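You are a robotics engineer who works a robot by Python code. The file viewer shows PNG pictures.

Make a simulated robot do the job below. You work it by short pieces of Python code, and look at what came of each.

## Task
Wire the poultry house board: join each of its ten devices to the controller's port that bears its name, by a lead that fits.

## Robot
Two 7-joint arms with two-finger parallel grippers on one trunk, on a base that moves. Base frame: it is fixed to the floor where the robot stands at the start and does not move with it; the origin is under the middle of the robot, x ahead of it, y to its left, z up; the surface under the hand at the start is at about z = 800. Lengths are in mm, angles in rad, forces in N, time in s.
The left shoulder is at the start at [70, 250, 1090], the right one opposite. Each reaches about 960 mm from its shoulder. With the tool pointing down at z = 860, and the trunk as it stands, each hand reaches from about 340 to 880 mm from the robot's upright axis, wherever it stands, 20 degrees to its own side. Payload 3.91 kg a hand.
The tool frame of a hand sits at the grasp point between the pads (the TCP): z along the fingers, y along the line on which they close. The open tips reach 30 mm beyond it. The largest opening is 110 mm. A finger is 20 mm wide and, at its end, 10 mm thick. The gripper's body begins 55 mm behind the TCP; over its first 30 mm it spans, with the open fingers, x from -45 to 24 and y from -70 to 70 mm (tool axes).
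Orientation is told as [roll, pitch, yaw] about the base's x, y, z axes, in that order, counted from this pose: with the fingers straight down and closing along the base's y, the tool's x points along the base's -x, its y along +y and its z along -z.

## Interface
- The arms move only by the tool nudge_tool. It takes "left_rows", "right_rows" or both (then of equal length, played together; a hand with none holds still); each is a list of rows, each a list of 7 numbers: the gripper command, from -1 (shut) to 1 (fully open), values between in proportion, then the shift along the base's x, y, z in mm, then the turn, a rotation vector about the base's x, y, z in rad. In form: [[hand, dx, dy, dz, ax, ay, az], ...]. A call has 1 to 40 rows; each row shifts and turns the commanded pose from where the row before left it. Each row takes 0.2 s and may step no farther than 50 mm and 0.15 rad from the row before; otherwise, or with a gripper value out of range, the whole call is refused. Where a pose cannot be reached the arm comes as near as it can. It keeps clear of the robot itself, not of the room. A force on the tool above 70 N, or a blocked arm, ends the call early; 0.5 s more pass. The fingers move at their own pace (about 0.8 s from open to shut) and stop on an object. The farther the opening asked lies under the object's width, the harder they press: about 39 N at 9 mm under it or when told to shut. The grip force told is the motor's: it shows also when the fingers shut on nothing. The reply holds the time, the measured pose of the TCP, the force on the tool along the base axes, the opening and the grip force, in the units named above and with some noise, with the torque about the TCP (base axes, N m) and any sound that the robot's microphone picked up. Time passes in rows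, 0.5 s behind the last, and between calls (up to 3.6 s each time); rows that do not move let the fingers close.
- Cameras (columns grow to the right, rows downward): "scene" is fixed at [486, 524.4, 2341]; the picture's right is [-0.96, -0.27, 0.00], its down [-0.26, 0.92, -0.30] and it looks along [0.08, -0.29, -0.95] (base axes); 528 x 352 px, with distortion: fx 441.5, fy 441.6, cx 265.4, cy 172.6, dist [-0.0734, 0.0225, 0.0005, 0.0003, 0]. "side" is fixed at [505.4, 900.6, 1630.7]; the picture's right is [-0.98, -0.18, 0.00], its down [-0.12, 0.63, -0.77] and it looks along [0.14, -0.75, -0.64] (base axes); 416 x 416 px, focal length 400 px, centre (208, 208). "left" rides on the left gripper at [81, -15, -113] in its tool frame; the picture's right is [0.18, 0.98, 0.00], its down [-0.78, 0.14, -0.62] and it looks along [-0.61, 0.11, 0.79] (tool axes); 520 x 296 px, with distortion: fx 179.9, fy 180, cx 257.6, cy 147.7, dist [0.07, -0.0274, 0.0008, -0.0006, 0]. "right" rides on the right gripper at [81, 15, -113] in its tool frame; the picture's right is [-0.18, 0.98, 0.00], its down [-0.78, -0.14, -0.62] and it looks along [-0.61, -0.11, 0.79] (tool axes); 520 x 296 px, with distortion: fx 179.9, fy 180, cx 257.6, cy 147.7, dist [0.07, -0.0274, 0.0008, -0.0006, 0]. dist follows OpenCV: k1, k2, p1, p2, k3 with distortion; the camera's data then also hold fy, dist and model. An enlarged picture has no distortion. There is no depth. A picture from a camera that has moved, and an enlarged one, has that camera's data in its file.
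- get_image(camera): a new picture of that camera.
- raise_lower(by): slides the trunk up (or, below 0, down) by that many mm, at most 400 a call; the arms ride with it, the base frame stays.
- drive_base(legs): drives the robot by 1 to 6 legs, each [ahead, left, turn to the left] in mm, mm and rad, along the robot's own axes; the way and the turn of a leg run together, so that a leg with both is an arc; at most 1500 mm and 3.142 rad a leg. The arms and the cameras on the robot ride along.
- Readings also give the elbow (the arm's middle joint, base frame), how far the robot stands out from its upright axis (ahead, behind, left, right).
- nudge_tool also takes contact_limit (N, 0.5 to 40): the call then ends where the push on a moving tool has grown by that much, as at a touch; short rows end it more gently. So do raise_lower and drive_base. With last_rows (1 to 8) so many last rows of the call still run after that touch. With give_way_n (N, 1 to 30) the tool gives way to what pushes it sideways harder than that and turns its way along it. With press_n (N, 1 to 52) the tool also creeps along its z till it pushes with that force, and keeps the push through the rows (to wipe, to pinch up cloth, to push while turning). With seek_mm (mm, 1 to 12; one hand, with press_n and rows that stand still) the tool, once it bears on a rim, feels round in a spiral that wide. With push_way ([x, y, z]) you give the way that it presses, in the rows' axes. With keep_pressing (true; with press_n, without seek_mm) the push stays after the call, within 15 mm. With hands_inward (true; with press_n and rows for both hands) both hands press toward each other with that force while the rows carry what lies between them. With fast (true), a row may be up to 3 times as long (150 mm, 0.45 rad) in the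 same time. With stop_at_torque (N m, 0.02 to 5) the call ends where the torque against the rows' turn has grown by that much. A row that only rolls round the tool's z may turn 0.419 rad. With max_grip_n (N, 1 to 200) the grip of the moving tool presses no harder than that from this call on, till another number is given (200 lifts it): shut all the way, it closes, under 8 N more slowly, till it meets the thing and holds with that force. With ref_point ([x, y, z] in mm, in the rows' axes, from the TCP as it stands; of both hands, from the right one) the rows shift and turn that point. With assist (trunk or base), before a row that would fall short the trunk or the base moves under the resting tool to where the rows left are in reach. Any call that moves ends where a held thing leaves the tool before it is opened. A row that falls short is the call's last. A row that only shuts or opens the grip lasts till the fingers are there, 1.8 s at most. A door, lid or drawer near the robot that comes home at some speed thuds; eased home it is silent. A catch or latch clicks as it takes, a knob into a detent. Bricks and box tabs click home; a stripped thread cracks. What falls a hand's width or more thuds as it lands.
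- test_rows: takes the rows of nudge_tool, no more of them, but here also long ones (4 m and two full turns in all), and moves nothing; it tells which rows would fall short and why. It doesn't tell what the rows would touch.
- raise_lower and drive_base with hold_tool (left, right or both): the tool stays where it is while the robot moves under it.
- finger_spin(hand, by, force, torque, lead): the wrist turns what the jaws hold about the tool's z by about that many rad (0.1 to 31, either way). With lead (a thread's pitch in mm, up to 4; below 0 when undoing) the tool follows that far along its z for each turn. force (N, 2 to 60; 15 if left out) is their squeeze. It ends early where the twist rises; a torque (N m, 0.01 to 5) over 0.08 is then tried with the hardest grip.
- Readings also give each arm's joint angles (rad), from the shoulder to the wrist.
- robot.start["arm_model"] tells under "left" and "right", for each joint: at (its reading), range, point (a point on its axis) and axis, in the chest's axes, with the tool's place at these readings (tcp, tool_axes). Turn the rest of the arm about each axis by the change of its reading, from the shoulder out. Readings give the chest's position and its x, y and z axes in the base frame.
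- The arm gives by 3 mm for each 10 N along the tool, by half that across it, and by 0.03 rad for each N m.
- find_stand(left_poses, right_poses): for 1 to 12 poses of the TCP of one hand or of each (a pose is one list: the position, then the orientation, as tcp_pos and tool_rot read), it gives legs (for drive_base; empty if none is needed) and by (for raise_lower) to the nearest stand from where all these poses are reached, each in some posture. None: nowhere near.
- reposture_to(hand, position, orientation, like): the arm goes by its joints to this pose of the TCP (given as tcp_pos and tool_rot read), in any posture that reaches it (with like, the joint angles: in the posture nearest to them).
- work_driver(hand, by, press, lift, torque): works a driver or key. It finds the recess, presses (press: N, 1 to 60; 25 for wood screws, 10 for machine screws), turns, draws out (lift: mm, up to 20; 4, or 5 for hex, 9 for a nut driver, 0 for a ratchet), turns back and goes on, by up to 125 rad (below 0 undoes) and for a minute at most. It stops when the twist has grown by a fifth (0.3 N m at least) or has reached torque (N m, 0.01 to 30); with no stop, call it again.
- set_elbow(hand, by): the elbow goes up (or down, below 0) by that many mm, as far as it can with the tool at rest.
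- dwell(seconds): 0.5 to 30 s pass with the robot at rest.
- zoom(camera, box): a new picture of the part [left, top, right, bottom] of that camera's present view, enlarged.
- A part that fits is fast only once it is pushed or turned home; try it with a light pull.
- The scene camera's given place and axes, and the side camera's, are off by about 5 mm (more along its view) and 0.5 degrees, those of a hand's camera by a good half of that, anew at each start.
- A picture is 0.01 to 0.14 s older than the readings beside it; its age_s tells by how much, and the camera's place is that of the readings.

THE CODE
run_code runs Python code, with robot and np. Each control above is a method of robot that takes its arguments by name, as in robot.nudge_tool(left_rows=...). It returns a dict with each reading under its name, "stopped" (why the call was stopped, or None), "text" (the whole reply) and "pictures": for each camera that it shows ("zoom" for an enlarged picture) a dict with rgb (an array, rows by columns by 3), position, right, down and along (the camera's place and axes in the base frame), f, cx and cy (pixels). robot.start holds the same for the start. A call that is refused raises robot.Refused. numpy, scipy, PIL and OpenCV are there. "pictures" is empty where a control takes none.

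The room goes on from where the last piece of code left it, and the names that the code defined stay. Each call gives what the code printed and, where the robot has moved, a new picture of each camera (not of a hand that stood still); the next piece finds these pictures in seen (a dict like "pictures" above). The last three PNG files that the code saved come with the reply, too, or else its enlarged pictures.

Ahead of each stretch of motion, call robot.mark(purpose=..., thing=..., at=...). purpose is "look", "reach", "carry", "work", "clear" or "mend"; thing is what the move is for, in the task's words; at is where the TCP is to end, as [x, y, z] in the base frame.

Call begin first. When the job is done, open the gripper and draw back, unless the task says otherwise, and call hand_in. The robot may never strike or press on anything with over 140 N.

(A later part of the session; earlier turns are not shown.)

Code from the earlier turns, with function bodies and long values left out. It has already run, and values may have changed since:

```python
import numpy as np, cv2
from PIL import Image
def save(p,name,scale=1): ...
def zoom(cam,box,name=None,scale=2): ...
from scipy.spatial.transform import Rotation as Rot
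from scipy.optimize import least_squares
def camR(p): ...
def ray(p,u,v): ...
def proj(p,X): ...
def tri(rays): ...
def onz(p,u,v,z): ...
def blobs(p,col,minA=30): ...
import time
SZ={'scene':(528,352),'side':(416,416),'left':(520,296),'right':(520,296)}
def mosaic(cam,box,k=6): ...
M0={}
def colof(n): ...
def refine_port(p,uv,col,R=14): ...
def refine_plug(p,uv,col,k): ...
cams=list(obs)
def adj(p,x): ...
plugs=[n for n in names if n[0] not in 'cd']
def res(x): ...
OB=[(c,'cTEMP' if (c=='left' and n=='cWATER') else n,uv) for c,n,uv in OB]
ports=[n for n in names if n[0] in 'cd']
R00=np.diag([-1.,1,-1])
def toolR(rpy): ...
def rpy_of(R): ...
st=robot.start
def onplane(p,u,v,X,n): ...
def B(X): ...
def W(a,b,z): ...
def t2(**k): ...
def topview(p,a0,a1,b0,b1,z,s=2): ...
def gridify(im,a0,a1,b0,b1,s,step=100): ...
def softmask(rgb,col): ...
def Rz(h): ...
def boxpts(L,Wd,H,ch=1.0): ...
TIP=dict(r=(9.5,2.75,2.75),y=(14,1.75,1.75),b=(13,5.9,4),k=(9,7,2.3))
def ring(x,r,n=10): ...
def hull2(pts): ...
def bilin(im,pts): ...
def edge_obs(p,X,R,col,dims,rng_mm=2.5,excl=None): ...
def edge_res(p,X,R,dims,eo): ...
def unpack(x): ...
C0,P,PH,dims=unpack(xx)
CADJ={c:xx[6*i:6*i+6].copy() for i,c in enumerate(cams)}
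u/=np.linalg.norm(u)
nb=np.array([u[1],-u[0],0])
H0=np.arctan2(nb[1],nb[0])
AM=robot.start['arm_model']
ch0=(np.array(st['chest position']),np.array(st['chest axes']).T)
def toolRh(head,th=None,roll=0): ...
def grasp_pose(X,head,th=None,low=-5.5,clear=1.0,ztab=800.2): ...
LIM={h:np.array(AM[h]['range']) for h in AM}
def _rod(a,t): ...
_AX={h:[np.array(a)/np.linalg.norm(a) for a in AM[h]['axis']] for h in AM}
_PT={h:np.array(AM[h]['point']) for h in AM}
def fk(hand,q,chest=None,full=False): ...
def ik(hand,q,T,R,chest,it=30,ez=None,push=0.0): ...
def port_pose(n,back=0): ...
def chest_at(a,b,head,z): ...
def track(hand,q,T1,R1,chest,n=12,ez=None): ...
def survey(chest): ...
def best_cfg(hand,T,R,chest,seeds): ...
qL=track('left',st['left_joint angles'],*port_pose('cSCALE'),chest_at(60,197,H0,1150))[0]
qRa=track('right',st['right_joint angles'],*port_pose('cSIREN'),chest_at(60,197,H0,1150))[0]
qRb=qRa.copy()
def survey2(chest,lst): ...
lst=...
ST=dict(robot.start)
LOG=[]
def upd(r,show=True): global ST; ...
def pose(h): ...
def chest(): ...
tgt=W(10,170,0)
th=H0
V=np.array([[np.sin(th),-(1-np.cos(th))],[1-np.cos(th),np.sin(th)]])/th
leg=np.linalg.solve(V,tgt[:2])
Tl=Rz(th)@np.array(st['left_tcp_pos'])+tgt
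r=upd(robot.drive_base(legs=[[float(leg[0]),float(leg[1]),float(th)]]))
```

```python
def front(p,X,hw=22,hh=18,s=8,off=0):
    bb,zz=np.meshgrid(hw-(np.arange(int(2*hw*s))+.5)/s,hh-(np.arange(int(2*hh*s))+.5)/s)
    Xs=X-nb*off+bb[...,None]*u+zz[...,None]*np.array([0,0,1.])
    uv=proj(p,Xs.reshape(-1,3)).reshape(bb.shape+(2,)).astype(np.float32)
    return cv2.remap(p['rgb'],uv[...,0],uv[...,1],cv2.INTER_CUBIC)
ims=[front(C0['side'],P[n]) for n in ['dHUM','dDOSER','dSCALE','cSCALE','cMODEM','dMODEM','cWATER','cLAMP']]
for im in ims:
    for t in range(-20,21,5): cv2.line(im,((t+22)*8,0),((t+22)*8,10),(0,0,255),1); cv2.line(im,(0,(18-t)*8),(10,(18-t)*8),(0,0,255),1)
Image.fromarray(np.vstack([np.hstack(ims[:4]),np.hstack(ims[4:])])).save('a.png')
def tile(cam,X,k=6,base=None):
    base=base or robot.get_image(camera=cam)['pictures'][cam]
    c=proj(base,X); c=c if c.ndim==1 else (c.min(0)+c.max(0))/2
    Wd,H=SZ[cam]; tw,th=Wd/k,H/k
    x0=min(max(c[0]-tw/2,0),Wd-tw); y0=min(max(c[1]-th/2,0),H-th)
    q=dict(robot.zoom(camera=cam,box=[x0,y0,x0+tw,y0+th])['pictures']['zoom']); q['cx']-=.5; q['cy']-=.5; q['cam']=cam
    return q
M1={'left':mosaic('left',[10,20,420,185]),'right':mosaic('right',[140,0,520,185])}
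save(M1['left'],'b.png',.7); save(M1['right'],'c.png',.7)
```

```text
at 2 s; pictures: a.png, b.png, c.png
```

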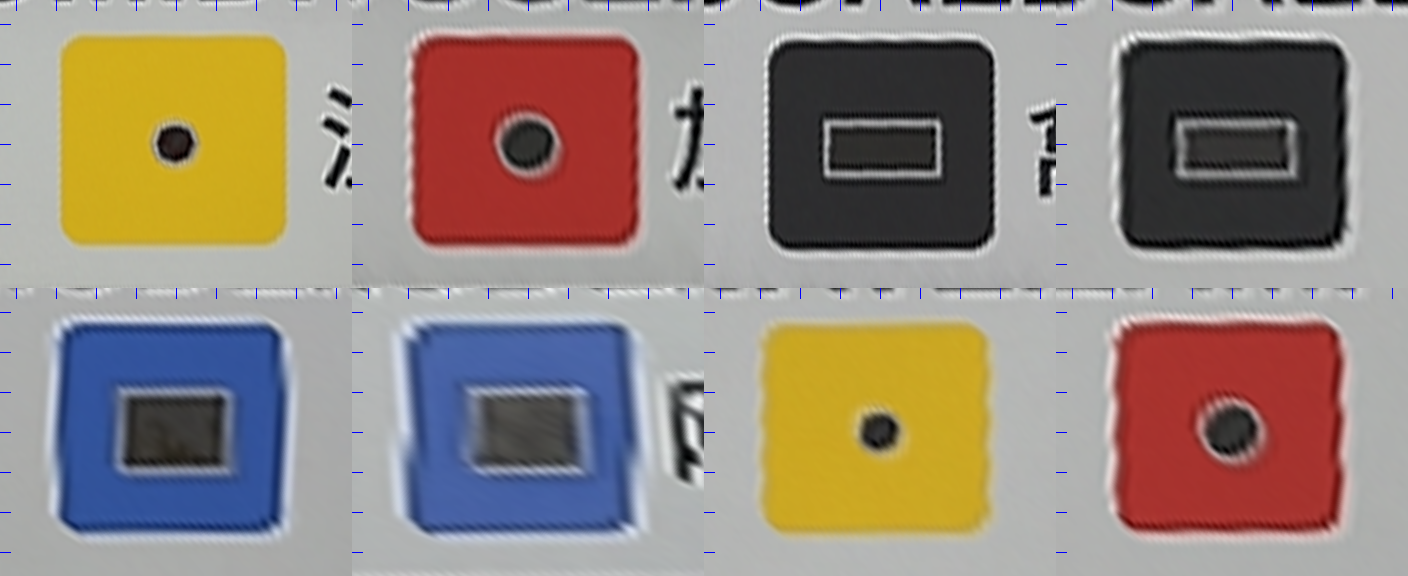

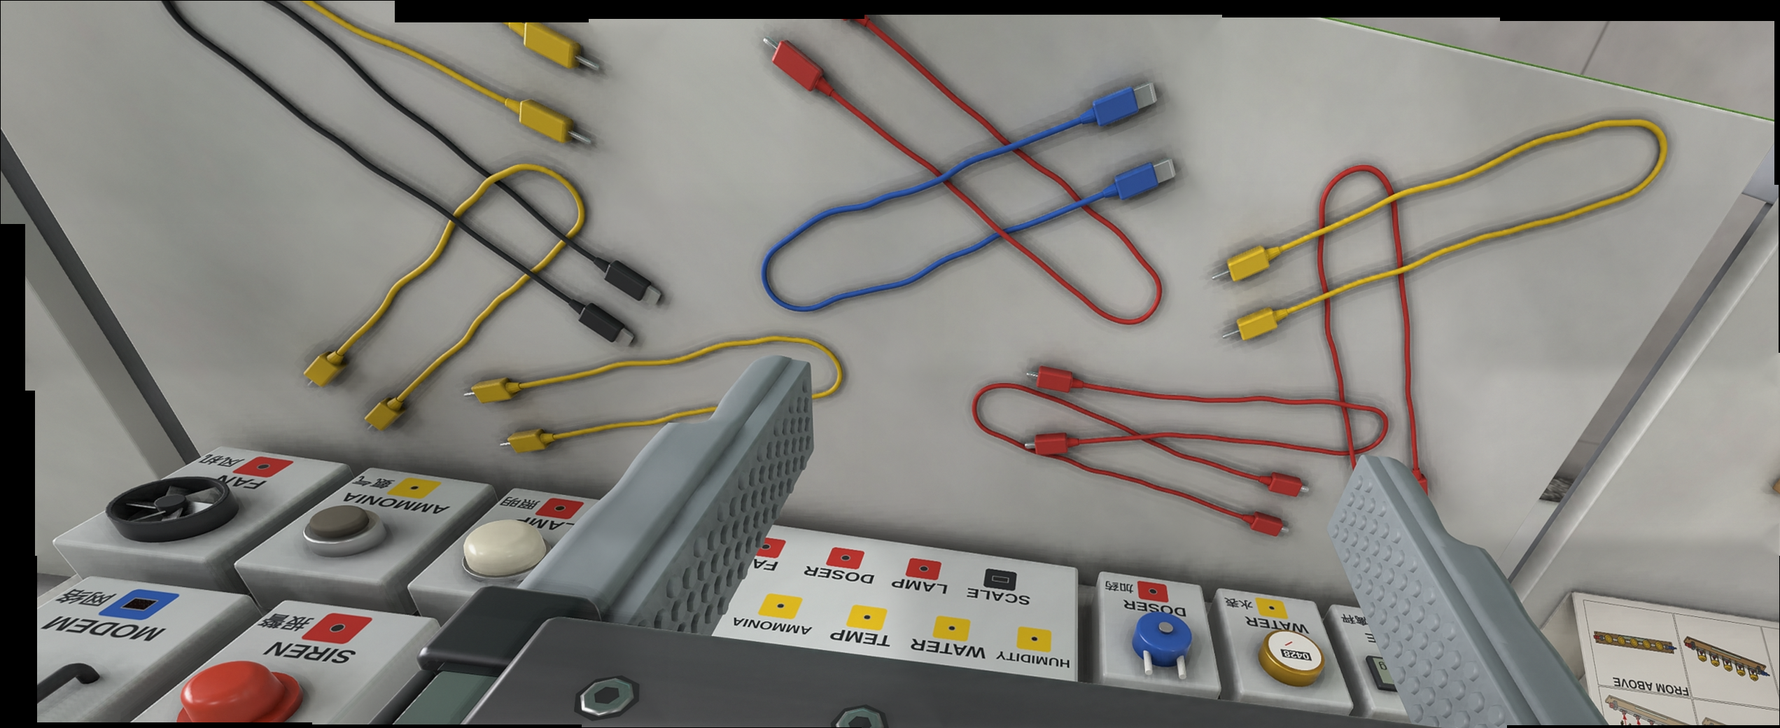

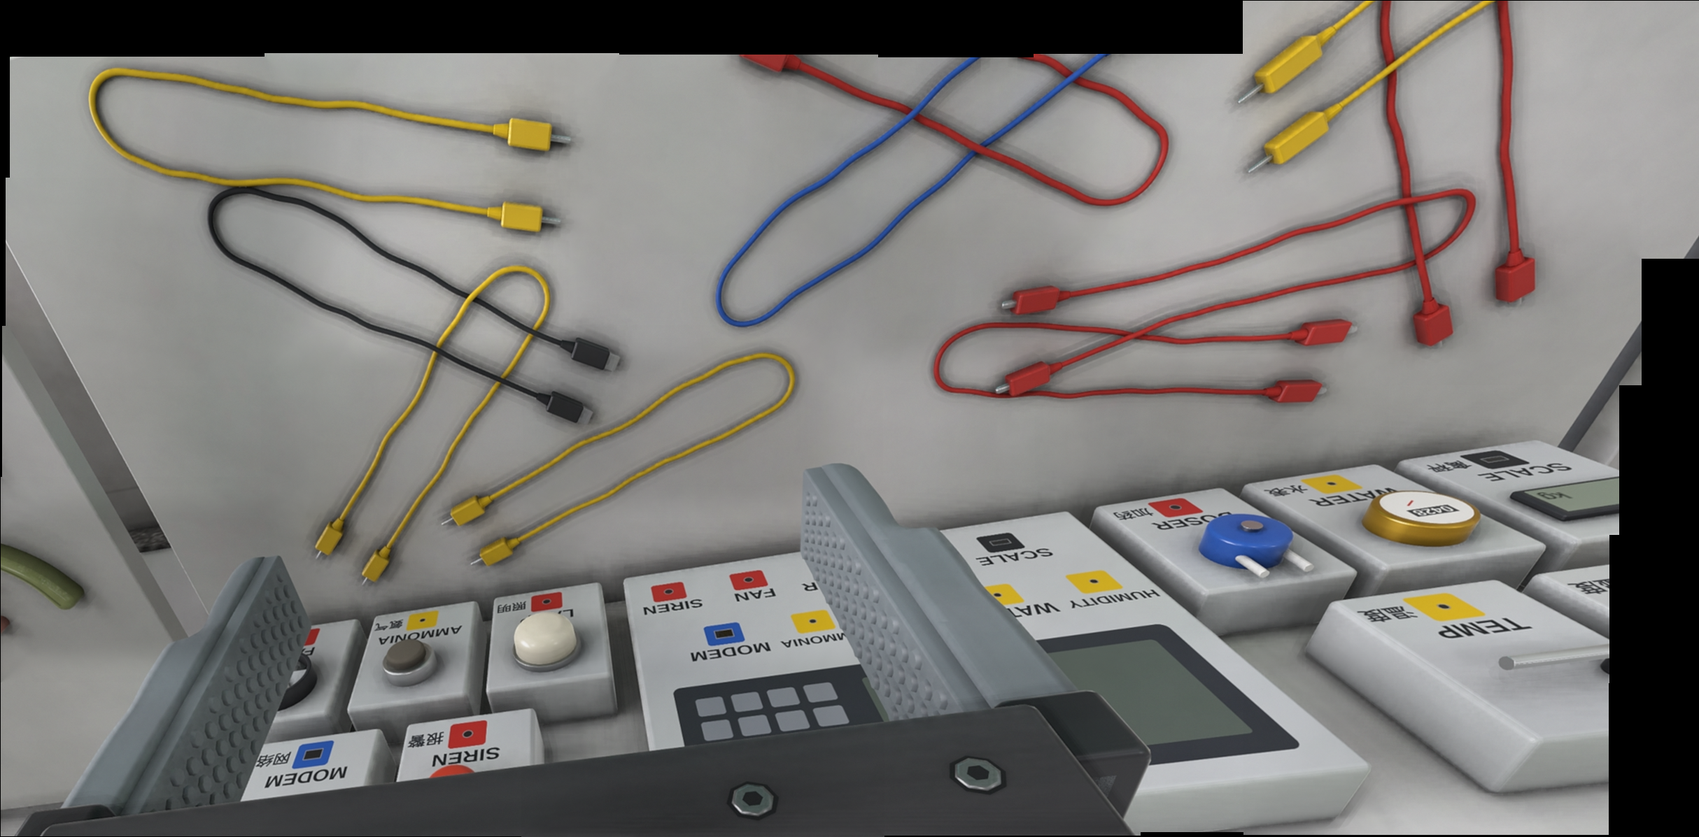

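```python
from scipy.sparse import lil_matrix
ez=np.array([0,0,1.])
PW,PHh=14.0,13.0
def patch_obs(p,n,rng=2.0,Xc=None,occl=None):
    X=P[n] if Xc is None else Xc; col=colof(n); out=[]
    c=proj(p,X); Hh,Ww=p['rgb'].shape[:2]
    if (X-p['position'])@camR(p)[:,2]<20 or not(-60<c[0]<Ww+60 and -60<c[1]<Hh+60): return out
    ts=np.arange(-rng-1,rng+1,0.1)
    cs=proj(p,np.array([X+sb*(PW+rng+2)*u+sz*(PHh+rng+2)*ez for sb in(-1,1) for sz in(-1,1)]))
    x0,y0=np.maximum(cs.min(0).astype(int)-4,0); x1,y1=cs.max(0).astype(int)+5
    if x1<=x0+4 or y1<=y0+4: return out
    sub=p['rgb'][y0:y1,x0:x1]
    if min(sub.shape[:2])<5: return out
    sm=softmask(sub,col); gv=sub.astype(np.float32).min(-1)
    for k,(d,e,h,w) in enumerate([(u,ez,PW,PHh),(-u,ez,PW,PHh),(ez,u,PHh,PW),(-ez,u,PHh,PW)]):
        for s in np.linspace(-w+4,w-4,7):
            Q=X+e*s+d*h; uv=proj(p,Q+ts[:,None]*d)
            if uv.min()<4 or uv[:,0].max()>Ww-5 or uv[:,1].max()>Hh-5: continue
            if occl is not None and occl(p,Q): continue
            v=bilin(sm,uv-[x0,y0]); hi,lo=np.median(v[:12]),v[-len(v)//2:].min()
            if hi<0.55 or lo>0.2: continue
            g=bilin(gv,uv-[x0,y0])
            if col=='k': v=(g.max()-g); hi=np.median(v[:12]); lo=np.percentile(v[-len(v)//2:],25)
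            t_=(hi+lo)/2; cr=np.nonzero((v[:-1]>=t_)&(v[1:]<t_))[0]
            if len(cr)==0: continue
            m=cr[0]
            if g[m:].max()<95: continue
            t=ts[m]+0.1*(v[m]-t_)/(v[m]-v[m+1])
            q=proj(p,np.array([Q+t*d,Q+t*d+e])); tn=q[1]-q[0]; nn=np.array([tn[1],-tn[0]])/np.linalg.norm(tn)
            out.append((k,s,nn,q[0]))
    return out
def hadj(p,x,w=None):
    q=dict(p); R=camR(p); q['position']=np.array(p['position'])+R@x[:3]; R=R@_rv(x[3:6])
    if w is not None: q['position']=q['position']+w[:3]; R=_rv(w[3:])@R
    q['right'],q['down'],q['along']=R.T; return q
def _rv(v):
    t=np.linalg.norm(v); return np.eye(3) if t<1e-12 else _rod(np.asarray(v)/t,t)
HE={c:np.zeros(6) for c in('side','scene','left','right')}
for c in HE:
    R=camR(M0[c]); HE[c]=np.r_[R.T@CADJ[c][:3],R.T@CADJ[c][3:]]
def cal(p,w=None): return hadj(p,HE[p['cam']],w)
def strip(p): return {k:v for k,v in p.items() if k!='rgb'}
VIEWS=[]   # dict(cam, w, items=[(pic, kind, name, arrays)])
def pack_patch(eo):
    return dict(k=np.array([e[0] for e in eo]),s=np.array([e[1] for e in eo]),n=np.array([e[2] for e in eo]),q=np.array([e[3] for e in eo]))
def patch_res(pc,X,o,uu=None,pw=None):
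    uu=u if uu is None else uu; pw=(PW,PHh) if pw is None else pw
    D=np.array([uu*pw[0],-uu*pw[0],ez*pw[1],-ez*pw[1]]);E=np.array([ez,ez,uu,uu])
    return ((np.atleast_2d(proj(pc,X+D[o['k']]+E[o['k']]*o['s'][:,None]))-o['q'])*o['n']).sum(1)
def tool_occl(h,opening=None,TR=None):
    T,R=TR or pose(h); g=(ST[h+'_grip_width'] if opening is None else opening)/2
    parts=[np.array([[x,s*y,z] for x in(-12,12) for y in(g-2,g+17) for z in(-60,32)]) for s in(-1,1)]
    parts.append(np.array([[x,y,z] for x in(-26,26) for y in(-72,72) for z in(-100,-52)]))
    cache={}
    def f(p,Q):
        key=id(p)
        if key not in cache: cache[key]=[hull2(proj(p,T+o@R.T))[0].astype(np.float32) for o in parts]
        q=proj(p,Q); return any(cv2.pointPolygonTest(o,(float(q[0]),float(q[1])),True)>-8 for o in cache[key])
    return f
def collect(pics,portl,plugl,w=None,rng=2.0,occl=None,minn=8):
    items=[]
    for p in pics:
        pc=cal(p,w)
        for n in portl:
            eo=patch_obs(pc,n,rng,occl=occl)
            if len(eo)>=minn: items.append((strip(p),'port',n,pack_patch(eo)))
        for n in plugl:
            c=proj(pc,P[n])
            if not(0<c[0]<p['rgb'].shape[1] and 0<c[1]<p['rgb'].shape[0]) or (P[n]-pc['position'])@camR(pc)[:,2]<20: continue
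            if occl is not None and any(occl(pc,P[n]+Rz(PH[n])@[d,0,0]) for d in(-13,0,13)): continue
            eo=edge_obs(pc,P[n],Rz(PH[n]),colof(n),dims,rng)
            if len(eo)>=12: items.append((strip(p),'plug',n,eo))
    return items
def item_res(it,pc):
    p,kind,n,o=it
    return patch_res(pc,P[n],o) if kind=='port' else edge_res(pc,P[n],Rz(PH[n]),dims,o)
def fit_view(pics,portl,plugl,occl=None,rngs=(5,2.5,1.5),prior=(2,0.005),w=None):
    w=np.zeros(6) if w is None else w
    for rg in rngs:
        items=collect(pics,portl,plugl,w,rg,occl)
        if not items: return w,items,None
        f=lambda w:np.concatenate([item_res(it,cal(it[0],w)) for it in items]+[w[:3]/prior[0],w[3:]/prior[1]])
        s=least_squares(f,w,loss='soft_l1',x_scale=[1,1,1,.003,.003,.003]); w=s.x
    return w,items,np.sqrt(np.mean(s.fun**2))
TR0={h:(np.array(st[h+'_tcp_pos']),toolR(st[h+'_tool_rot'])) for h in('left','right')}
for c in cams:
    vis=[n for cc,n,_ in OB if cc==c]
    w,items,e=fit_view([M0[c]],[n for n in ports if n in vis],[n for n in plugs if n in vis],occl=tool_occl(c,110,TR0[c]) if c in TR0 else None,rngs=(2,))
    print(c,w,len(items),e); VIEWS.append(dict(cam=c,items=items,w=np.zeros(6)))
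for c in('left','right'):
    w,items,e=fit_view([M1[c]],ports,plugs,occl=tool_occl(c)); print(c,w[:3],w[3:]*1e3,len(items),e); VIEWS.append(dict(cam=c,items=items,w=np.zeros(6)))
```

```text
side [-0.06 -0.03 -0.47 -0.   -0.   -0.  ] 40 0.4396899518551924
scene [-1.47  0.13 -0.15 -0.   -0.    0.  ] 33 0.31506681677818926
right [-0.33  0.13 -0.38 -0.   -0.    0.  ] 33 0.350310655956688
left [-0.17 -0.23 -0.1   0.   -0.   -0.  ] 25 0.32582275395317517
left [ 0.06 -0.88  0.91] [ 1.22 -1.92  0.03] 25 0.329919093795213
right [-0.86  1.48 -1.33] [-1.63 -2.57  1.24] 31 0.3510390129534344
at 2 s; pictures: none, as the robot has not moved
```

```python
from scipy.optimize._numdiff import approx_derivative, group_columns
ROWS=[['dFAN','dAMM','dLAMP','dDOSER','dWATER','dSCALE'],['dMODEM','dSIREN','dTEMP','dHUM'],['cSCALE','cLAMP','cDOSER','cFAN','cSIREN'],['cHUM','cWATER','cTEMP','cAMM','cMODEM']]
rowof={n:i for i,g in enumerate(ROWS) for n in g}
ZC=806.35; A0=764.7
SIGW=np.array([.4,.4,.4,.0012,.0012,.0012])
def BA(iters=4,verbose=True):
    global u,nb,H0,A0,ZC,dims,PW,PHh
    pl=sorted({it[2] for v in VIEWS for it in v['items'] if it[1]=='plug'})
    ix={};x0=[]
    def add(k,v): v=np.atleast_1d(v); ix[k]=np.arange(len(x0),len(x0)+len(v)); x0.extend(v)
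    for c in cams: add(c,HE[c])
    add('board',[H0,A0]); add('rows',[P[g[0]][2] for g in ROWS]); add('pw',[PW,PHh]); add('zc',ZC); add('dims',dims)
    for n in ports: add(n,P[n]@u)
    for n in pl: add(n,[*P[n][:2],PH[n]])
    for i,v in enumerate(VIEWS):
        if v['cam'] in('left','right'): add(('w',i),v['w'])
    x=np.array(x0); blocks=[]
    for i,v in enumerate(VIEWS):
        c=v['cam']
        for it in v['items']:
            d=[ix[c]]+([ix[('w',i)]] if ('w',i) in ix else [])
            d+=[ix['board'],ix['rows'][[rowof[it[2]]]],ix['pw'],ix[it[2]]] if it[1]=='port' else [ix['zc'],ix['dims'],ix[it[2]]]
            blocks.append((i,it,np.concatenate(d)))
    def r_(x,i,it):
        p,kind,n,o=it; pc=hadj(p,x[ix[p['cam']]],x[ix[('w',i)]] if ('w',i) in ix else None)
        if kind=='port':
            h,a=x[ix['board']]; nn=np.array([np.cos(h),np.sin(h),0]); uu=np.array([-nn[1],nn[0],0])
            return patch_res(pc,nn*a+uu*x[ix[n][0]]+ez*x[ix['rows'][rowof[n]]],o,uu,x[ix['pw']])/1.0
        v=x[ix[n]]; return edge_res(pc,np.array([v[0],v[1],x[ix['zc'][0]]]),_rod(ez,v[2]),x[ix['dims']],o)/2.0
    pri=np.zeros(len(x))
    for c in cams: pri[ix[c]]=1/(np.array([4,4,5,.006,.006,.006])*(1 if c in('side','scene') else .55))
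    for k in ix:
        if isinstance(k,tuple): pri[ix[k]]=1/SIGW
    for _ in range(iters):
        Hs=np.diag(pri**2+1e-6); g=pri**2*x; tot=0;N=0
        for i,it,d in blocks:
            r=r_(x,i,it); J=np.zeros((len(r),len(d)))
            for k,j in enumerate(d):
                x[j]+=1e-5; J[:,k]=(r_(x,i,it)-r)/1e-5; x[j]-=1e-5
            wt=1/(1+(r/1.0)**2); Hs[np.ix_(d,d)]+=J.T@(J*wt[:,None]); g[d]+=J.T@(r*wt); tot+=(r*r*wt).sum();N+=len(r)
        x=x-np.linalg.solve(Hs,g)
    sd=np.sqrt(np.diag(np.linalg.inv(Hs)))
    for c in cams: HE[c]=x[ix[c]].copy()
    H0,A0=x[ix['board']]; nb=np.array([np.cos(H0),np.sin(H0),0]); u=np.array([-nb[1],nb[0],0])
    PW,PHh=x[ix['pw']]; ZC=x[ix['zc'][0]]; dims=x[ix['dims']].copy()
    for n in ports: P[n]=W(A0,x[ix[n][0]],x[ix['rows'][rowof[n]]])
    for n in pl: v=x[ix[n]]; P[n]=np.array([v[0],v[1],ZC]); PH[n]=v[2]
    for i,v in enumerate(VIEWS):
        if ('w',i) in ix: v['w']=x[ix[('w',i)]].copy()
    if verbose:
        print('rms',round(np.sqrt(tot/N),3),'H0',round(np.degrees(H0),3),'A0',round(A0,2),'+-',sd[ix['board'][1]].round(2),'rows',x[ix['rows']],'zc',round(ZC,2),'+-',sd[ix['zc']],'dims',dims,'pw',x[ix['pw']],'b(cDOSER)',x[ix['cDOSER']],sd[ix['cDOSER']])
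        for c in('left','right'): print(c,HE[c][:3],HE[c][3:]*1e3,'sd',sd[ix[c]][:3],sd[ix[c]][3:]*1e3)
        print('w last',[np.r_[v['w'][:3],v['w'][3:]*1e3] for v in VIEWS[-3:]])
t0=time.time(); BA(); print(time.time()-t0)
for g in ROWS: print([round(P[n]@u,2) for n in g])
```

```text
rms 0.173 H0 -15.895 A0 763.37 +- 1.51 rows [ 853.33 1013.52  866.39  936.45] zc 807.69 +- [2.6] dims [27.42 14.39 12.22] pw [13.94 12.91] b(cDOSER) [179.74] [1.37]
left [-1.1  -0.36  4.16] [ 0.72 -0.67 -1.62] sd [1.21 1.35 1.5 ] [1.   1.36 1.57]
right [ 1.42 -1.31 -3.45] [ 1.04 -7.   -2.87] sd [1.29 1.29 1.52] [0.95 1.33 1.57]
w last [array([-0.08,  0.26, -0.34, -0.49,  0.87,  0.17]), array([ 0.05, -0.31,  0.26,  0.04, -0.86, -0.06]), array([-0.02,  0.48, -0.28, -1.15, -0.07,  0.49])]
3.301335096359253
[np.float64(-293.96), np.float64(-178.8), np.float64(-63.59), np.float64(457.09), np.float64(572.35), np.float64(687.46)]
[np.float64(-243.98), np.float64(-123.72), np.float64(517.39), np.float64(637.57)]
[np.float64(315.97), np.float64(247.79), np.float64(179.74), np.float64(111.55), np.float64(43.55)]
[np.float64(350.1), np.float64(282.12), np.float64(213.93), np.float64(145.81), np.float64(77.59)]
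at 2 s; pictures: none, as the robot has not moved
```

```python
def state(T,R): return np.r_[T,Rot.from_matrix(R@R00.T).as_euler('ZXY')]
def stR(s): return Rot.from_euler('ZXY',s[3:6]).as_matrix()@R00
GR={'left':1.0,'right':1.0}
def gcmd(mm): return float(np.clip(mm/55-1,-1,1))
def plan(h,wps,v=38,w=0.115,smooth=3,s0=None,g0=None):
    """wps: list of (T,R,grip[,speed]); returns rows and states"""
    s=np.r_[state(*pose(h)) if s0 is None else s0,GR[h] if g0 is None else g0]; K=[s];tt=[0.]
    for wp in wps:
        n=np.r_[state(wp[0],wp[1]),K[-1][6] if wp[2] is None else wp[2]]
        n[3]=H0+(n[3]-H0+np.pi)%(2*np.pi)-np.pi
        vv=wp[3] if len(wp)>3 else v
        ang=np.linalg.norm(Rot.from_matrix(stR(n)@stR(K[-1]).T).as_rotvec()); ang=max(ang,np.linalg.norm(n[3:6]-K[-1][3:6]))
        tt.append(tt[-1]+max(np.linalg.norm(n[:3]-K[-1][:3])/vv,ang/w,0.3)); K.append(n)
    K=np.array(K); tt=np.array(tt); N=int(np.ceil(tt[-1]+smooth-1)); N=max(N,1)
    sc=(N-(smooth-1))/tt[-1]; tt*=sc
    off=np.linspace(-(smooth-1),0,21) if smooth>1 else np.zeros(1)
    S=np.array([[np.interp(i+off,tt,K[:,k]).mean() for k in range(7)] for i in range(N+1)])
    rows=[]
    for a,b in zip(S[:-1],S[1:]):
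        rows.append([float(np.clip(b[6],-1,1)),*map(float,b[:3]-a[:3]),*map(float,Rot.from_matrix(stR(b)@stR(a).T).as_rotvec())])
    return rows,S
def boxs(x,y,z,st=8):
    g=[np.linspace(a,b,max(2,int(abs(b-a)/st)+2)) for a,b in(x,y,z)]
    G=np.array(np.meshgrid(*g,indexing='ij')); m=np.ones(G.shape[1:],bool); m[1:-1,1:-1,1:-1]=False
    return G[:,m].T
def hand_pts(h,op):
    g=op/2; cy=-15 if h=='left' else 15
    fing=[boxs((-10,10),(s*g,s*(g+10)),(0,30),5) for s in(-1,1)]
    rest=[boxs((-12,12),(s*g,s*(g+15)),(-55,0)) for s in(-1,1)]+[boxs((-24,24),(-55,55),(-130,-54)),boxs((-46,-24),(-24,24),(-140,-67)),boxs((66,103),(cy-17,cy+17),(-148,-106)),boxs((-45,45),(-50,50),(-235,-140))]
    return np.vstack(fing),np.vstack(rest)
PLUGGED={}
def env_dist(X,skip=None):
    q=B(X); out={}
    out['table']=(q[:,2]-(ZC-dims[2]/2)).min()
    m=q[:,2]<1300
    out['face']=(A0-q[m,0]).min() if m.any() else 999
    d=999
    for n in ports:
        if n[0]=='d':
            c=B(P[n]); ln={'dSCALE':6,'dFAN':14,'dAMM':20,'dWATER':20,'dSIREN':30}.get(n,27)
            rad=46 if n in('dTEMP','dMODEM','dSCALE') else 30 if n=='dFAN' else 25
            dr=np.maximum(np.hypot(q[:,1]-c[1],q[:,2]-c[2]-74)-rad,0); da=np.maximum(A0-ln-q[:,0],0)
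            d=min(d,np.hypot(dr,da).min())
    out['knob']=d; d=999
    for n in PLUGGED:
        if n==skip: continue
        c=B(P[n]); dr=np.maximum(np.hypot(q[:,1]-c[1],q[:,2]-c[2])-9,0); da=np.maximum(A0-40-q[:,0],0); d=min(d,np.hypot(dr,da).min())
    out['plugged']=d
    return out
def clear_path(h,S,skip=None):
    res={}
    for i,s in enumerate(S):
        f,r=hand_pts(h,max((s[6]+1)*55,13)); R=stR(s)
        for nm,pts in(('f',f),('b',r)):
            for k,v in env_dist(s[:3]+pts@R.T,skip).items():
                if v<res.get(nm+'_'+k,(1e9,))[0]: res[nm+'_'+k]=(round(float(v),1),i)
    return res
def sim_arm(h,S):
    q=np.array(ST[h+'_joint angles']); mg=9; ezm=9e9; em=0
    for s in S:
        q,e,pts=ik(h,q,s[:3],stR(s),chest(),8); mg=min(mg,np.minimum(q-LIM[h][:,0],LIM[h][:,1]-q).min()); ezm=min(ezm,pts[3,2]); em=max(em,e)
    return dict(q=np.round(q,2),margin=round(mg,2),elbow_min=round(ezm),err=round(em,1),elbow=np.round(B(pts[3])))
def check(h,rows,S,skip=None):
    print(len(rows),'rows;',robot.test_rows(**{h+'_rows':rows[:40]})['text']); print(clear_path(h,S,skip)); print(sim_arm(h,S))
def brief(h,r=None):
    s=state(*pose(h))
    print(f"t={ST['time_s']} stop={ST['stopped']} tcp(board)={B(s[:3])} head={np.degrees(s[3]-H0):.2f} roll={np.degrees(s[4]):.2f} tilt={-np.degrees(s[5]):.2f} F={B(np.array(ST[h+'_force']))} tq={B(np.array(ST[h+'_wrist_torque']))} w={ST[h+'_grip_width']} gf={ST[h+'_gripper_force']}\n   q={ST[h+'_joint angles']} el={B(np.array(ST[h+'_elbow']))}")
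    if r is not None:
        known=('time_s','left_','right_','trunk','robot x','stands out','chest')
        ex=[l for l in r['text'].split('\n') if not l.startswith(known)]
        if ex: print('   !!',ex)
def run(h,rows,quiet=False,**kw):
    for i in range(0,len(rows),40):
        r=upd(robot.nudge_tool(**{h+'_rows':rows[i:i+40]},**kw))
        if r['stopped']: break
    GR[h]=rows[min(i+39,len(rows)-1)][0]
    if not quiet: brief(h,r)
    return r
def gp(n,dh=0,low=-5.5,clear=1.0): return grasp_pose(P[n],PH[n]+np.radians(dh),low=low,clear=clear,ztab=ZC-dims[2]/2)
OPEN=gcmd(34)
T,R=gp('R2b',-5)
Th=T+[0,0,50]
rows,S=plan('left',[(Th+[0,0,60]-nb*25,R,OPEN),(Th,R,OPEN)])
check('left',rows,S)
print(clear_path('left',[np.r_[state(T,R),OPEN]]))
```

```text
18 rows; every row is in reach
{'f_table': (51.0, 18), 'f_face': (79.6, 18), 'f_knob': (67.0, 18), 'f_plugged': (999.0, 0), 'b_table': (72.7, 18), 'b_face': (58.9, 18), 'b_knob': (36.8, 18), 'b_plugged': (999.0, 0)}
{'q': array([ 1.74,  0.74, -1.97,  1.64,  1.15, -1.74,  2.3 ]), 'margin': np.float64(0.0), 'elbow_min': 1133, 'err': np.float64(0.0), 'elbow': array([ 387.,  675., 1133.])}
{'f_table': (1.0, 0), 'f_face': (79.6, 0), 'f_knob': (92.9, 0), 'f_plugged': (999.0, 0), 'b_table': (22.7, 0), 'b_face': (58.9, 0), 'b_knob': (36.8, 0), 'b_plugged': (999.0, 0)}
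at 2 s; pictures: scene, side
```

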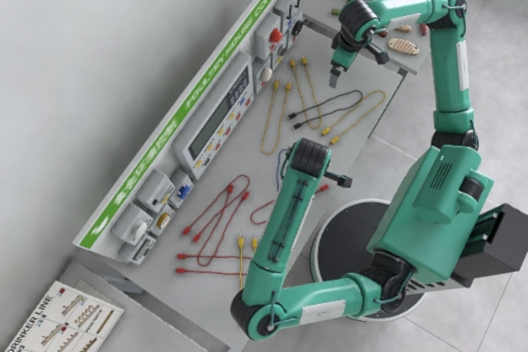

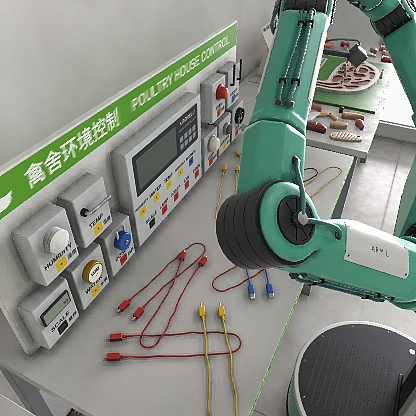

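```python
T,R=gp('R2b',0); Th=T+[0,0,50]
rows,S=plan('left',[(Th+[0,0,60]-nb*25,R,OPEN),(Th,R,OPEN)])
robot.mark(purpose='reach',thing='red lead for the doser, first plug',at=T.tolist())
r=run('left',rows); print(B(Th),np.degrees(PH['R2b']-H0))
```

```text
t=7.0 stop=None tcp(board)=[654.61 540.45 884.1 ] head=85.74 roll=-0.13 tilt=40.34 F=[ 0.37 -0.21 -1.2 ] tq=[0.01 0.01 0.01] w=34.5 gf=0.0
   q=[1.864, 0.674, -2.159, 1.607, 1.302, -1.676, 2.396] el=[ 394.48  653.94 1172.  ]
   !! ["left joints allow a turn about the tool's z of: [5.411, -0.698]"]
[654.29 539.63 881.99] 85.7516741212032
at 7 s; pictures: scene, left, side
```

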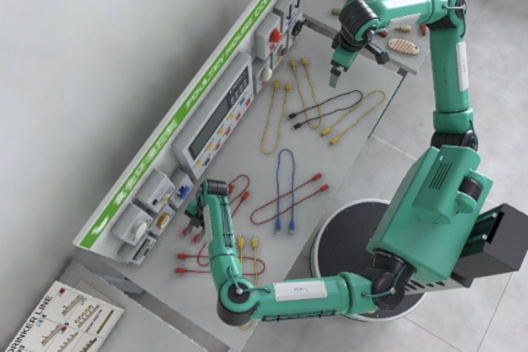

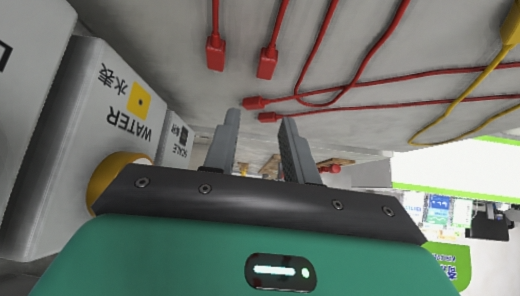

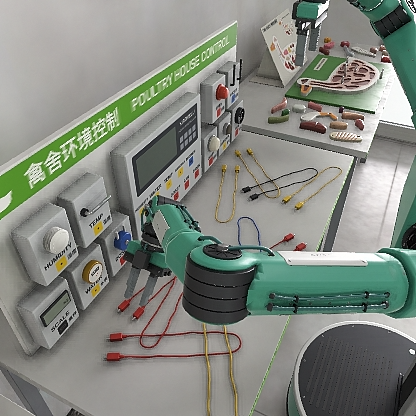

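```python
def overlay(p,plugl=(),portl=(),w=None,extra=None,scale=2,pc=None):
    pc=pc or cal(p,w); im=cv2.resize(p['rgb'],None,fx=scale,fy=scale,interpolation=cv2.INTER_CUBIC)
    def ln(a,b,c=(0,255,0)):
        if min((a-pc['position'])@camR(pc)[:,2],(b-pc['position'])@camR(pc)[:,2])<10: return
        q=((proj(pc,np.array([a,b]))+.5)*scale-.5)*16
        if abs(q).max()<1e6: cv2.line(im,tuple(q[0].round().astype(int).tolist()),tuple(q[1].round().astype(int).tolist()),c,1,cv2.LINE_AA,4)
    def box(X,R,col):
        c=np.array([[a,b,d] for a in(-1,1) for b in(-1,1) for d in(-1,1)])*dims/2
        for i in range(8):
            for j in range(i):
                if np.count_nonzero(c[i]-c[j])==1: ln(X+R@c[i],X+R@c[j])
        ln(X+R[:,0]*dims[0]/2,X+R[:,0]*(dims[0]/2+TIP[col][0]),(0,255,255))
    for n in plugl: box(P[n],Rz(PH[n]),colof(n))
    for X,R,col in (extra or []): box(X,R,col)
    for n in portl:
        c=[P[n]+a*PW*u+b*PHh*ez for a,b in((1,1),(1,-1),(-1,-1),(-1,1))]
        for i in range(4): ln(c[i],c[i-1],(255,0,255))
        ln(P[n]-u*1.5,P[n]+u*1.5,(255,0,255));ln(P[n]-ez*1.5,P[n]+ez*1.5,(255,0,255))
    return im
def sheet(ims,name,cols=2):
    h=max(i.shape[0] for i in ims);w=max(i.shape[1] for i in ims)
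    ims=[np.pad(i,((0,h-i.shape[0]),(0,w-i.shape[1]),(0,0))) for i in ims]
    while len(ims)%cols: ims.append(np.zeros_like(ims[0]))
    Image.fromarray(np.vstack([np.hstack(ims[i:i+cols]) for i in range(0,len(ims),cols)])).save(name)
base=seen['left']
pics=[tile('left',X,6,base) for X in (np.array([P['R2b'],P['R2a']]),np.array([P['R1a'],P['R1b']]),P['dWATER'],P['dSCALE'])]
oc=tool_occl('left')
w,items,e=fit_view(pics,['dWATER','dSCALE'],['R2a','R2b','R1a','R1b'],occl=None); print(w[:3],w[3:]*1e3,[(i[2],len(item_res(i,cal(i[0])))) for i in items],e)
VIEWS.append(dict(cam='left',items=items,w=np.zeros(6))); BA()
sheet([overlay(p,['R2a','R2b','R1a','R1b'],['dWATER','dSCALE'],VIEWS[-1]['w'],scale=1.5) for p in pics],'a.png')
```

```text
[0.08 3.74 1.38] [-0.82 -1.93 -0.88] [('R2a', 34), ('R2b', 36), ('R1a', 37), ('R1b', 38), ('dWATER', 27), ('dSCALE', 28)] 1.2130205561513068
rms 0.186 H0 -15.905 A0 764.82 +- 0.87 rows [ 851.65 1011.76  864.72  934.73] zc 806.11 +- [1.54] dims [27.4  14.36 12.13] pw [13.94 12.94] b(cDOSER) [179.22] [0.85]
left [-2.1  -0.32  6.79] [ 0.77 -1.12 -1.88] sd [0.69 1.21 0.88] [0.82 1.13 1.18]
right [ 1.07 -1.19 -0.85] [ 1.1  -7.12 -2.72] sd [0.98 1.24 0.96] [0.94 1.13 1.28]
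w last [array([ 0.08, -0.23,  0.27,  0.49, -0.94, -0.21]), array([ 0.11,  0.61, -0.32, -1.13, -0.13,  0.5 ]), array([-0.03,  0.19,  0.03, -0.11, -0.92, -0.29])]
at 7 s; pictures: a.png
```

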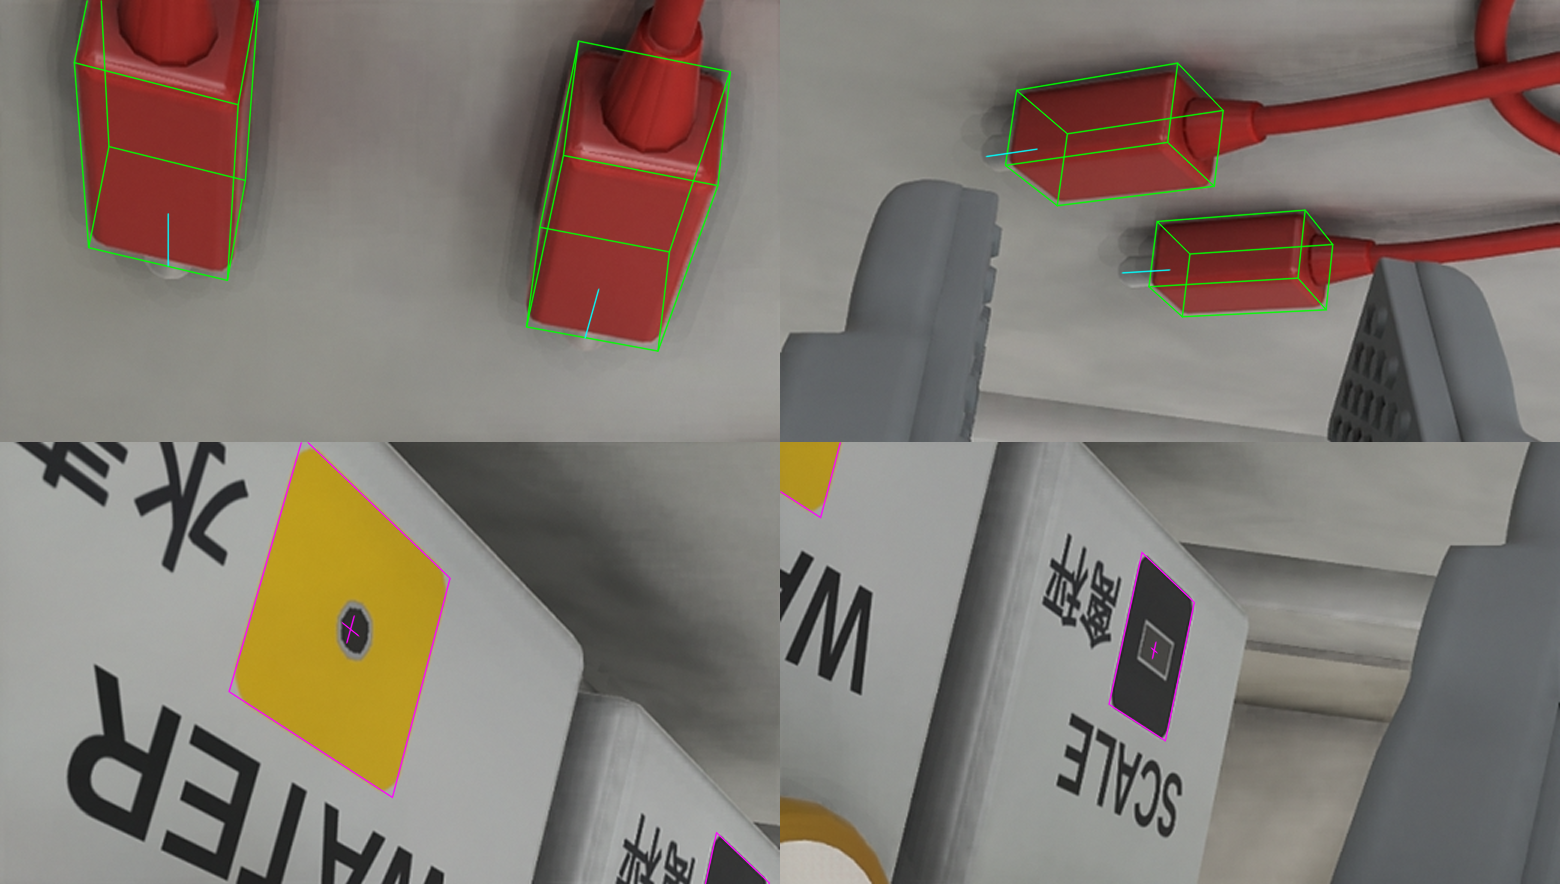

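```python
T,R=gp('R2b',0,clear=0.8)
rows,S=plan('left',[(T,R,OPEN,16)])
r=run('left',rows); print('target',B(T))
r=run('left',[[-1,0,0,0,0,0,0]])
```

```text
t=8.7 stop=None tcp(board)=[655.03 539.14 830.  ] head=86.28 roll=0.09 tilt=39.76 F=[0.78 1.26 3.  ] tq=[ 0.06 -0.12  0.05] w=34.5 gf=0.4
   q=[1.773, 0.649, -2.173, 1.567, 1.269, -1.613, 2.442] el=[ 405.78  644.26 1144.5 ]
   !! ["left joints allow a turn about the tool's z of: [5.411, -0.524]"]
target [655.91 538.77 830.26]
t=9.2 stop=None tcp(board)=[654.67 538.93 829.9 ] head=86.13 roll=0.04 tilt=39.88 F=[-0.67 -0.92  2.8 ] tq=[-0.02  0.01 -0.01] w=13.9 gf=38.9
   q=[1.773, 0.649, -2.175, 1.571, 1.267, -1.613, 2.442] el=[ 403.21  644.88 1143.8 ]
   !! ["left joints allow a turn about the tool's z of: [5.411, -0.524]"]
at 9 s; pictures: scene, left, side
```

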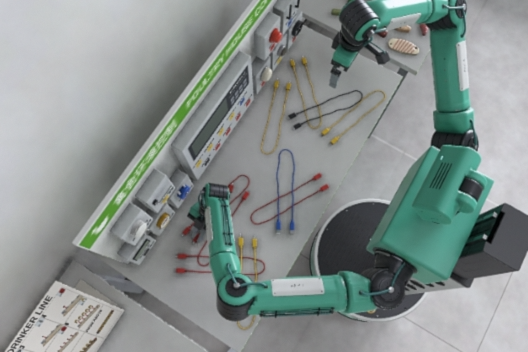

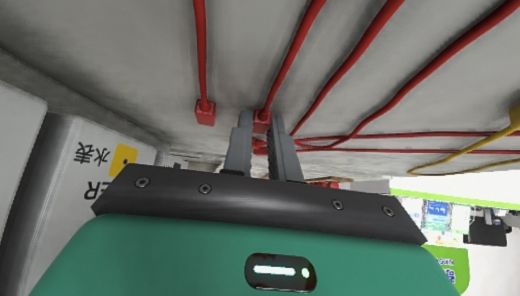

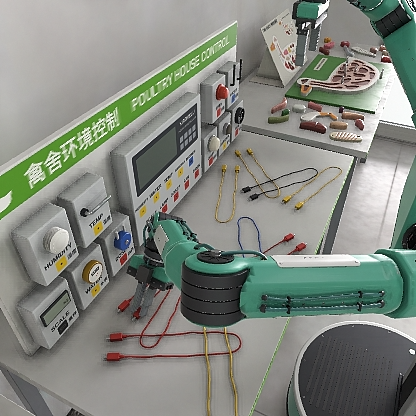

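```python
base=seen['left']
p1=tile('left',P['R2b'],6,base); p2=tile('left',P['R2a'],6,base); p3=tile('left',P['dWATER'],6,base)
w,items,e=fit_view([p2,p3],['dWATER'],['R2a'],prior=(.5,.0015),rngs=(2,1.5)); print(w[:3],w[3:]*1e3,[(i[2],len(item_res(i,cal(i[0])))) for i in items],e)
s1=tile('side',P['R2b'],6,seen['side'])
sheet([overlay(p1,['R2b'],w=w,scale=1.5),overlay(p1,scale=1.5),overlay(s1,['R2b','R2a'],scale=1.8),overlay(p2,['R2a'],w=w,scale=1.5)],'a.png')
T,R=pose('left'); print(R.T@(P['R2b']-T))
```

```text
[-0.14 -0.11 -0.41] [-0.37 -0.16 -0.43] [('R2a', 27), ('dWATER', 19)] 1.5476979908616688
[ 2.18 -1.25 29.18]
at 9 s; pictures: a.png
```

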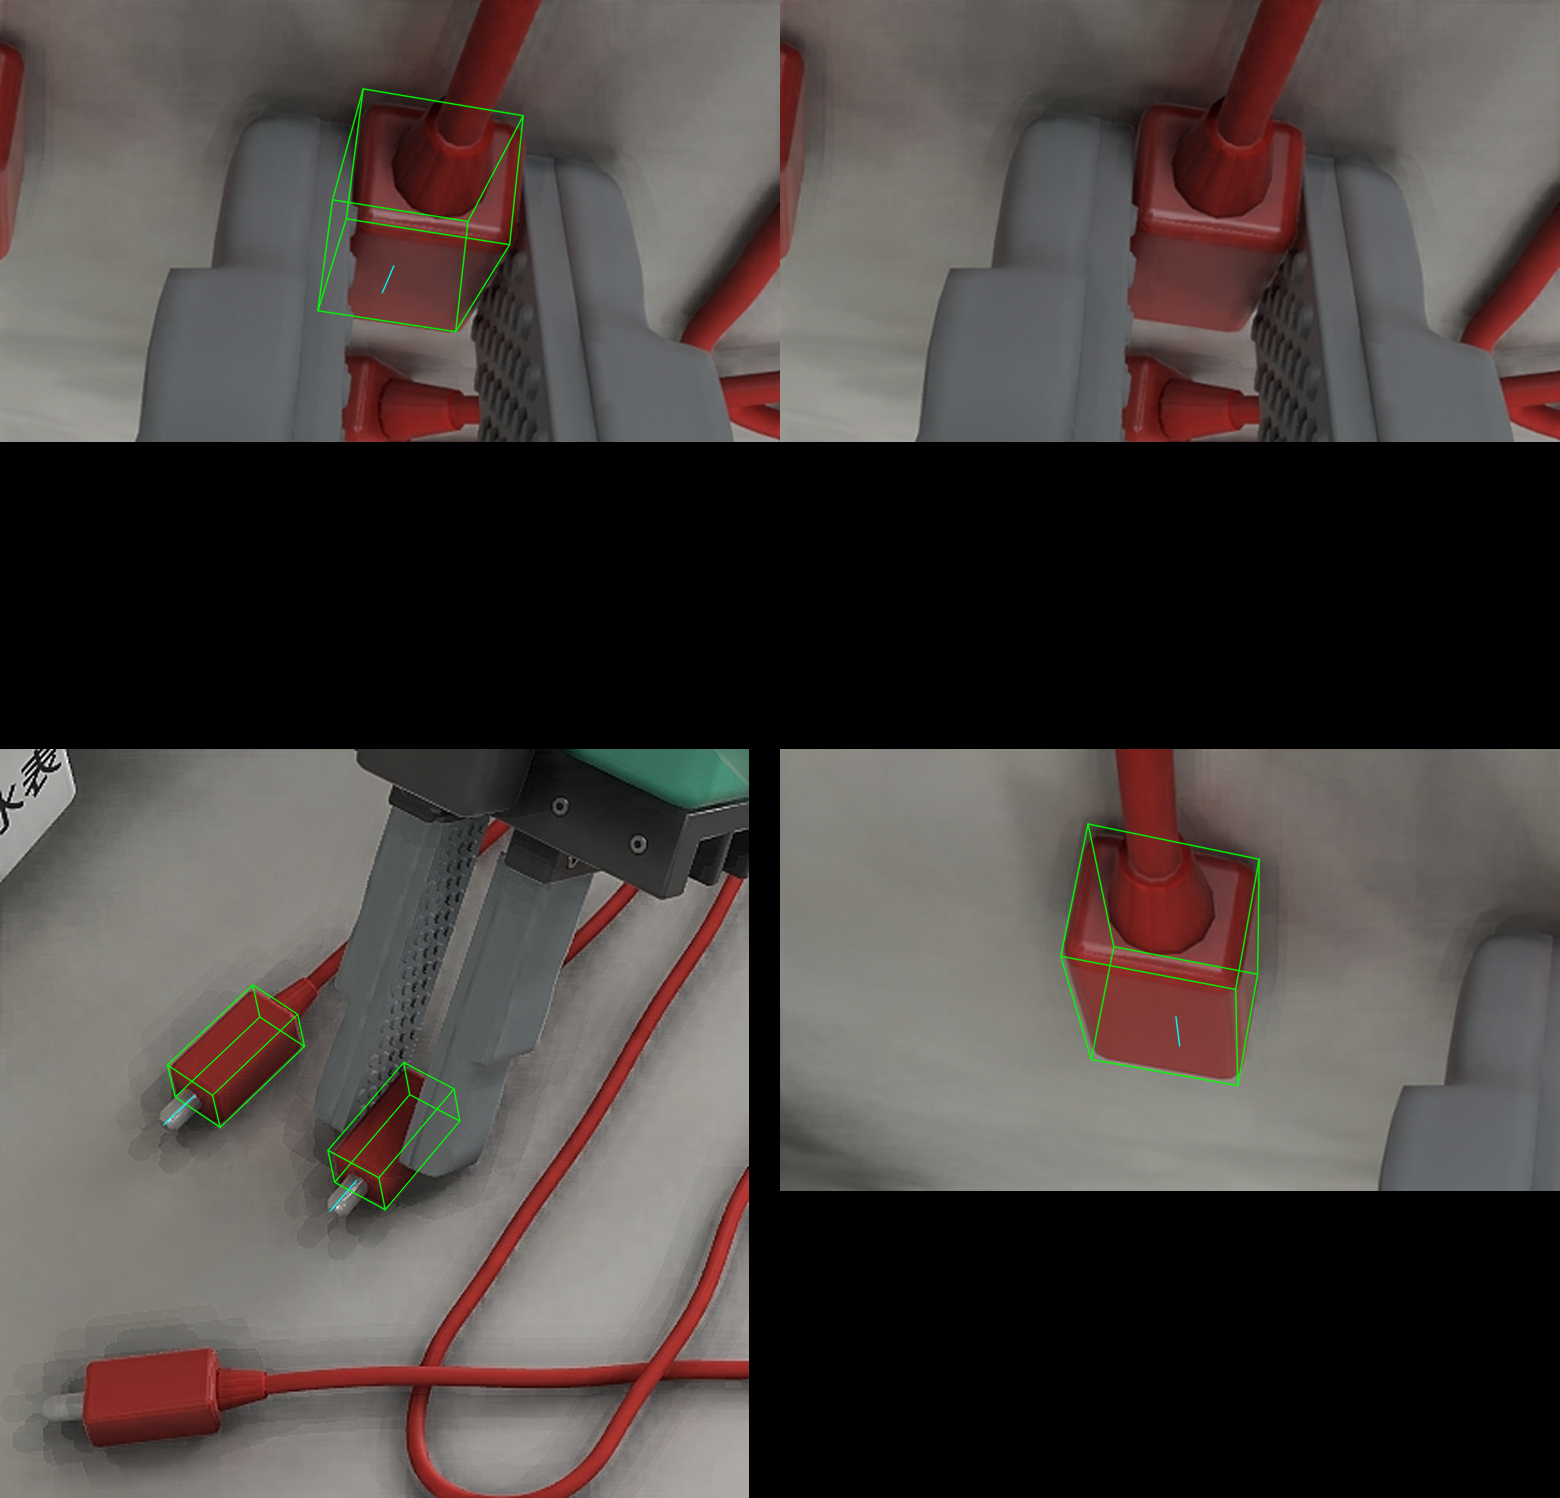

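```python
def raybox(o,X,lo,hi):
    d=X-o; t1=(lo-o)/d; t2=(hi-o)/d; tn=np.minimum(t1,t2).max(); tf=np.maximum(t1,t2).min()
    return tn<tf and tn<0.995 and tf>0
RP0=toolRh(0).T   # plug axes in tool frame at the nominal grip
def inhand_pose(v): return v[:3],_rv(np.array([v[5],v[3],v[4]])*0+np.array([0,v[3],0]))@RP0@_rv(np.array([v[5],0,v[4]]))
def fit_inhand(h,p,col,X0,R0,w=None,sig=(0.7,1.0,1.0,2.0,0.4,0.4),rngs=(2.5,1.2,0.8),show=None):
    """X0,R0: prior plug pose (world). params: shift along plug axes; pitch,yaw,roll (deg)"""
    pc=cal(p,w); T,Rt=pose(h); o=Rt.T@(pc['position']-T); g=dims[1]/2
    def XR(v): return X0+R0@v[:3], R0@_rv(np.radians([v[5],v[3],v[4]]))
    v=np.zeros(6); sig=np.array(sig)
    for rg in rngs:
        X,R=XR(v); eo=edge_obs(pc,X,R,col,dims,rg); bp=boxpts(*dims); keep=[]
        yc=(Rt.T@(X-T))[1]
        for e in eo:
            Q=Rt.T@(X+R@(bp[e[0]]*(1-e[2])+bp[e[1]]*e[2])-T)
            if any(raybox(o,Q,np.array([-10,min(s*(g-.6),s*20)+yc,-50]),np.array([10,max(s*(g-.6),s*20)+yc,29.5])) for s in(-1,1)): continue
            keep.append(e)
        f=lambda v:np.r_[edge_res(pc,*XR(v),dims,keep)/1.5,v/sig]
        s=least_squares(f,v,loss='soft_l1'); v=s.x
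    X,R=XR(v)
    im=overlay(p,extra=[(X,R,col)],pc=pc,scale=2)
    for e in keep: cv2.circle(im,tuple(((e[4]+.5)*2-.5).round().astype(int).tolist()),2,(0,0,255),-1)
    print('inhand n',len(keep),'rms',np.sqrt(np.mean(s.fun**2)).round(2),'v',v,'tool',Rt.T@(X-T),'pitch vs tool',np.degrees(Rot.from_matrix(RP0.T@Rt.T@R).as_rotvec()))
    return X,R,im
X0=P['R2b']; R0=Rz(state(*pose('left'))[3])
X,R,im=fit_inhand('left',p1,'r',X0,R0,w); Image.fromarray(im).save('a.png')
```

```text
inhand n 10 rms 0.48 v [ 0.04  0.66  0.58  0.38 -0.02 -0.08] tool [ 1.77 -0.6  28.76] pitch vs tool [-0.13  0.26 -0.02]
at 9 s; pictures: a.png
```

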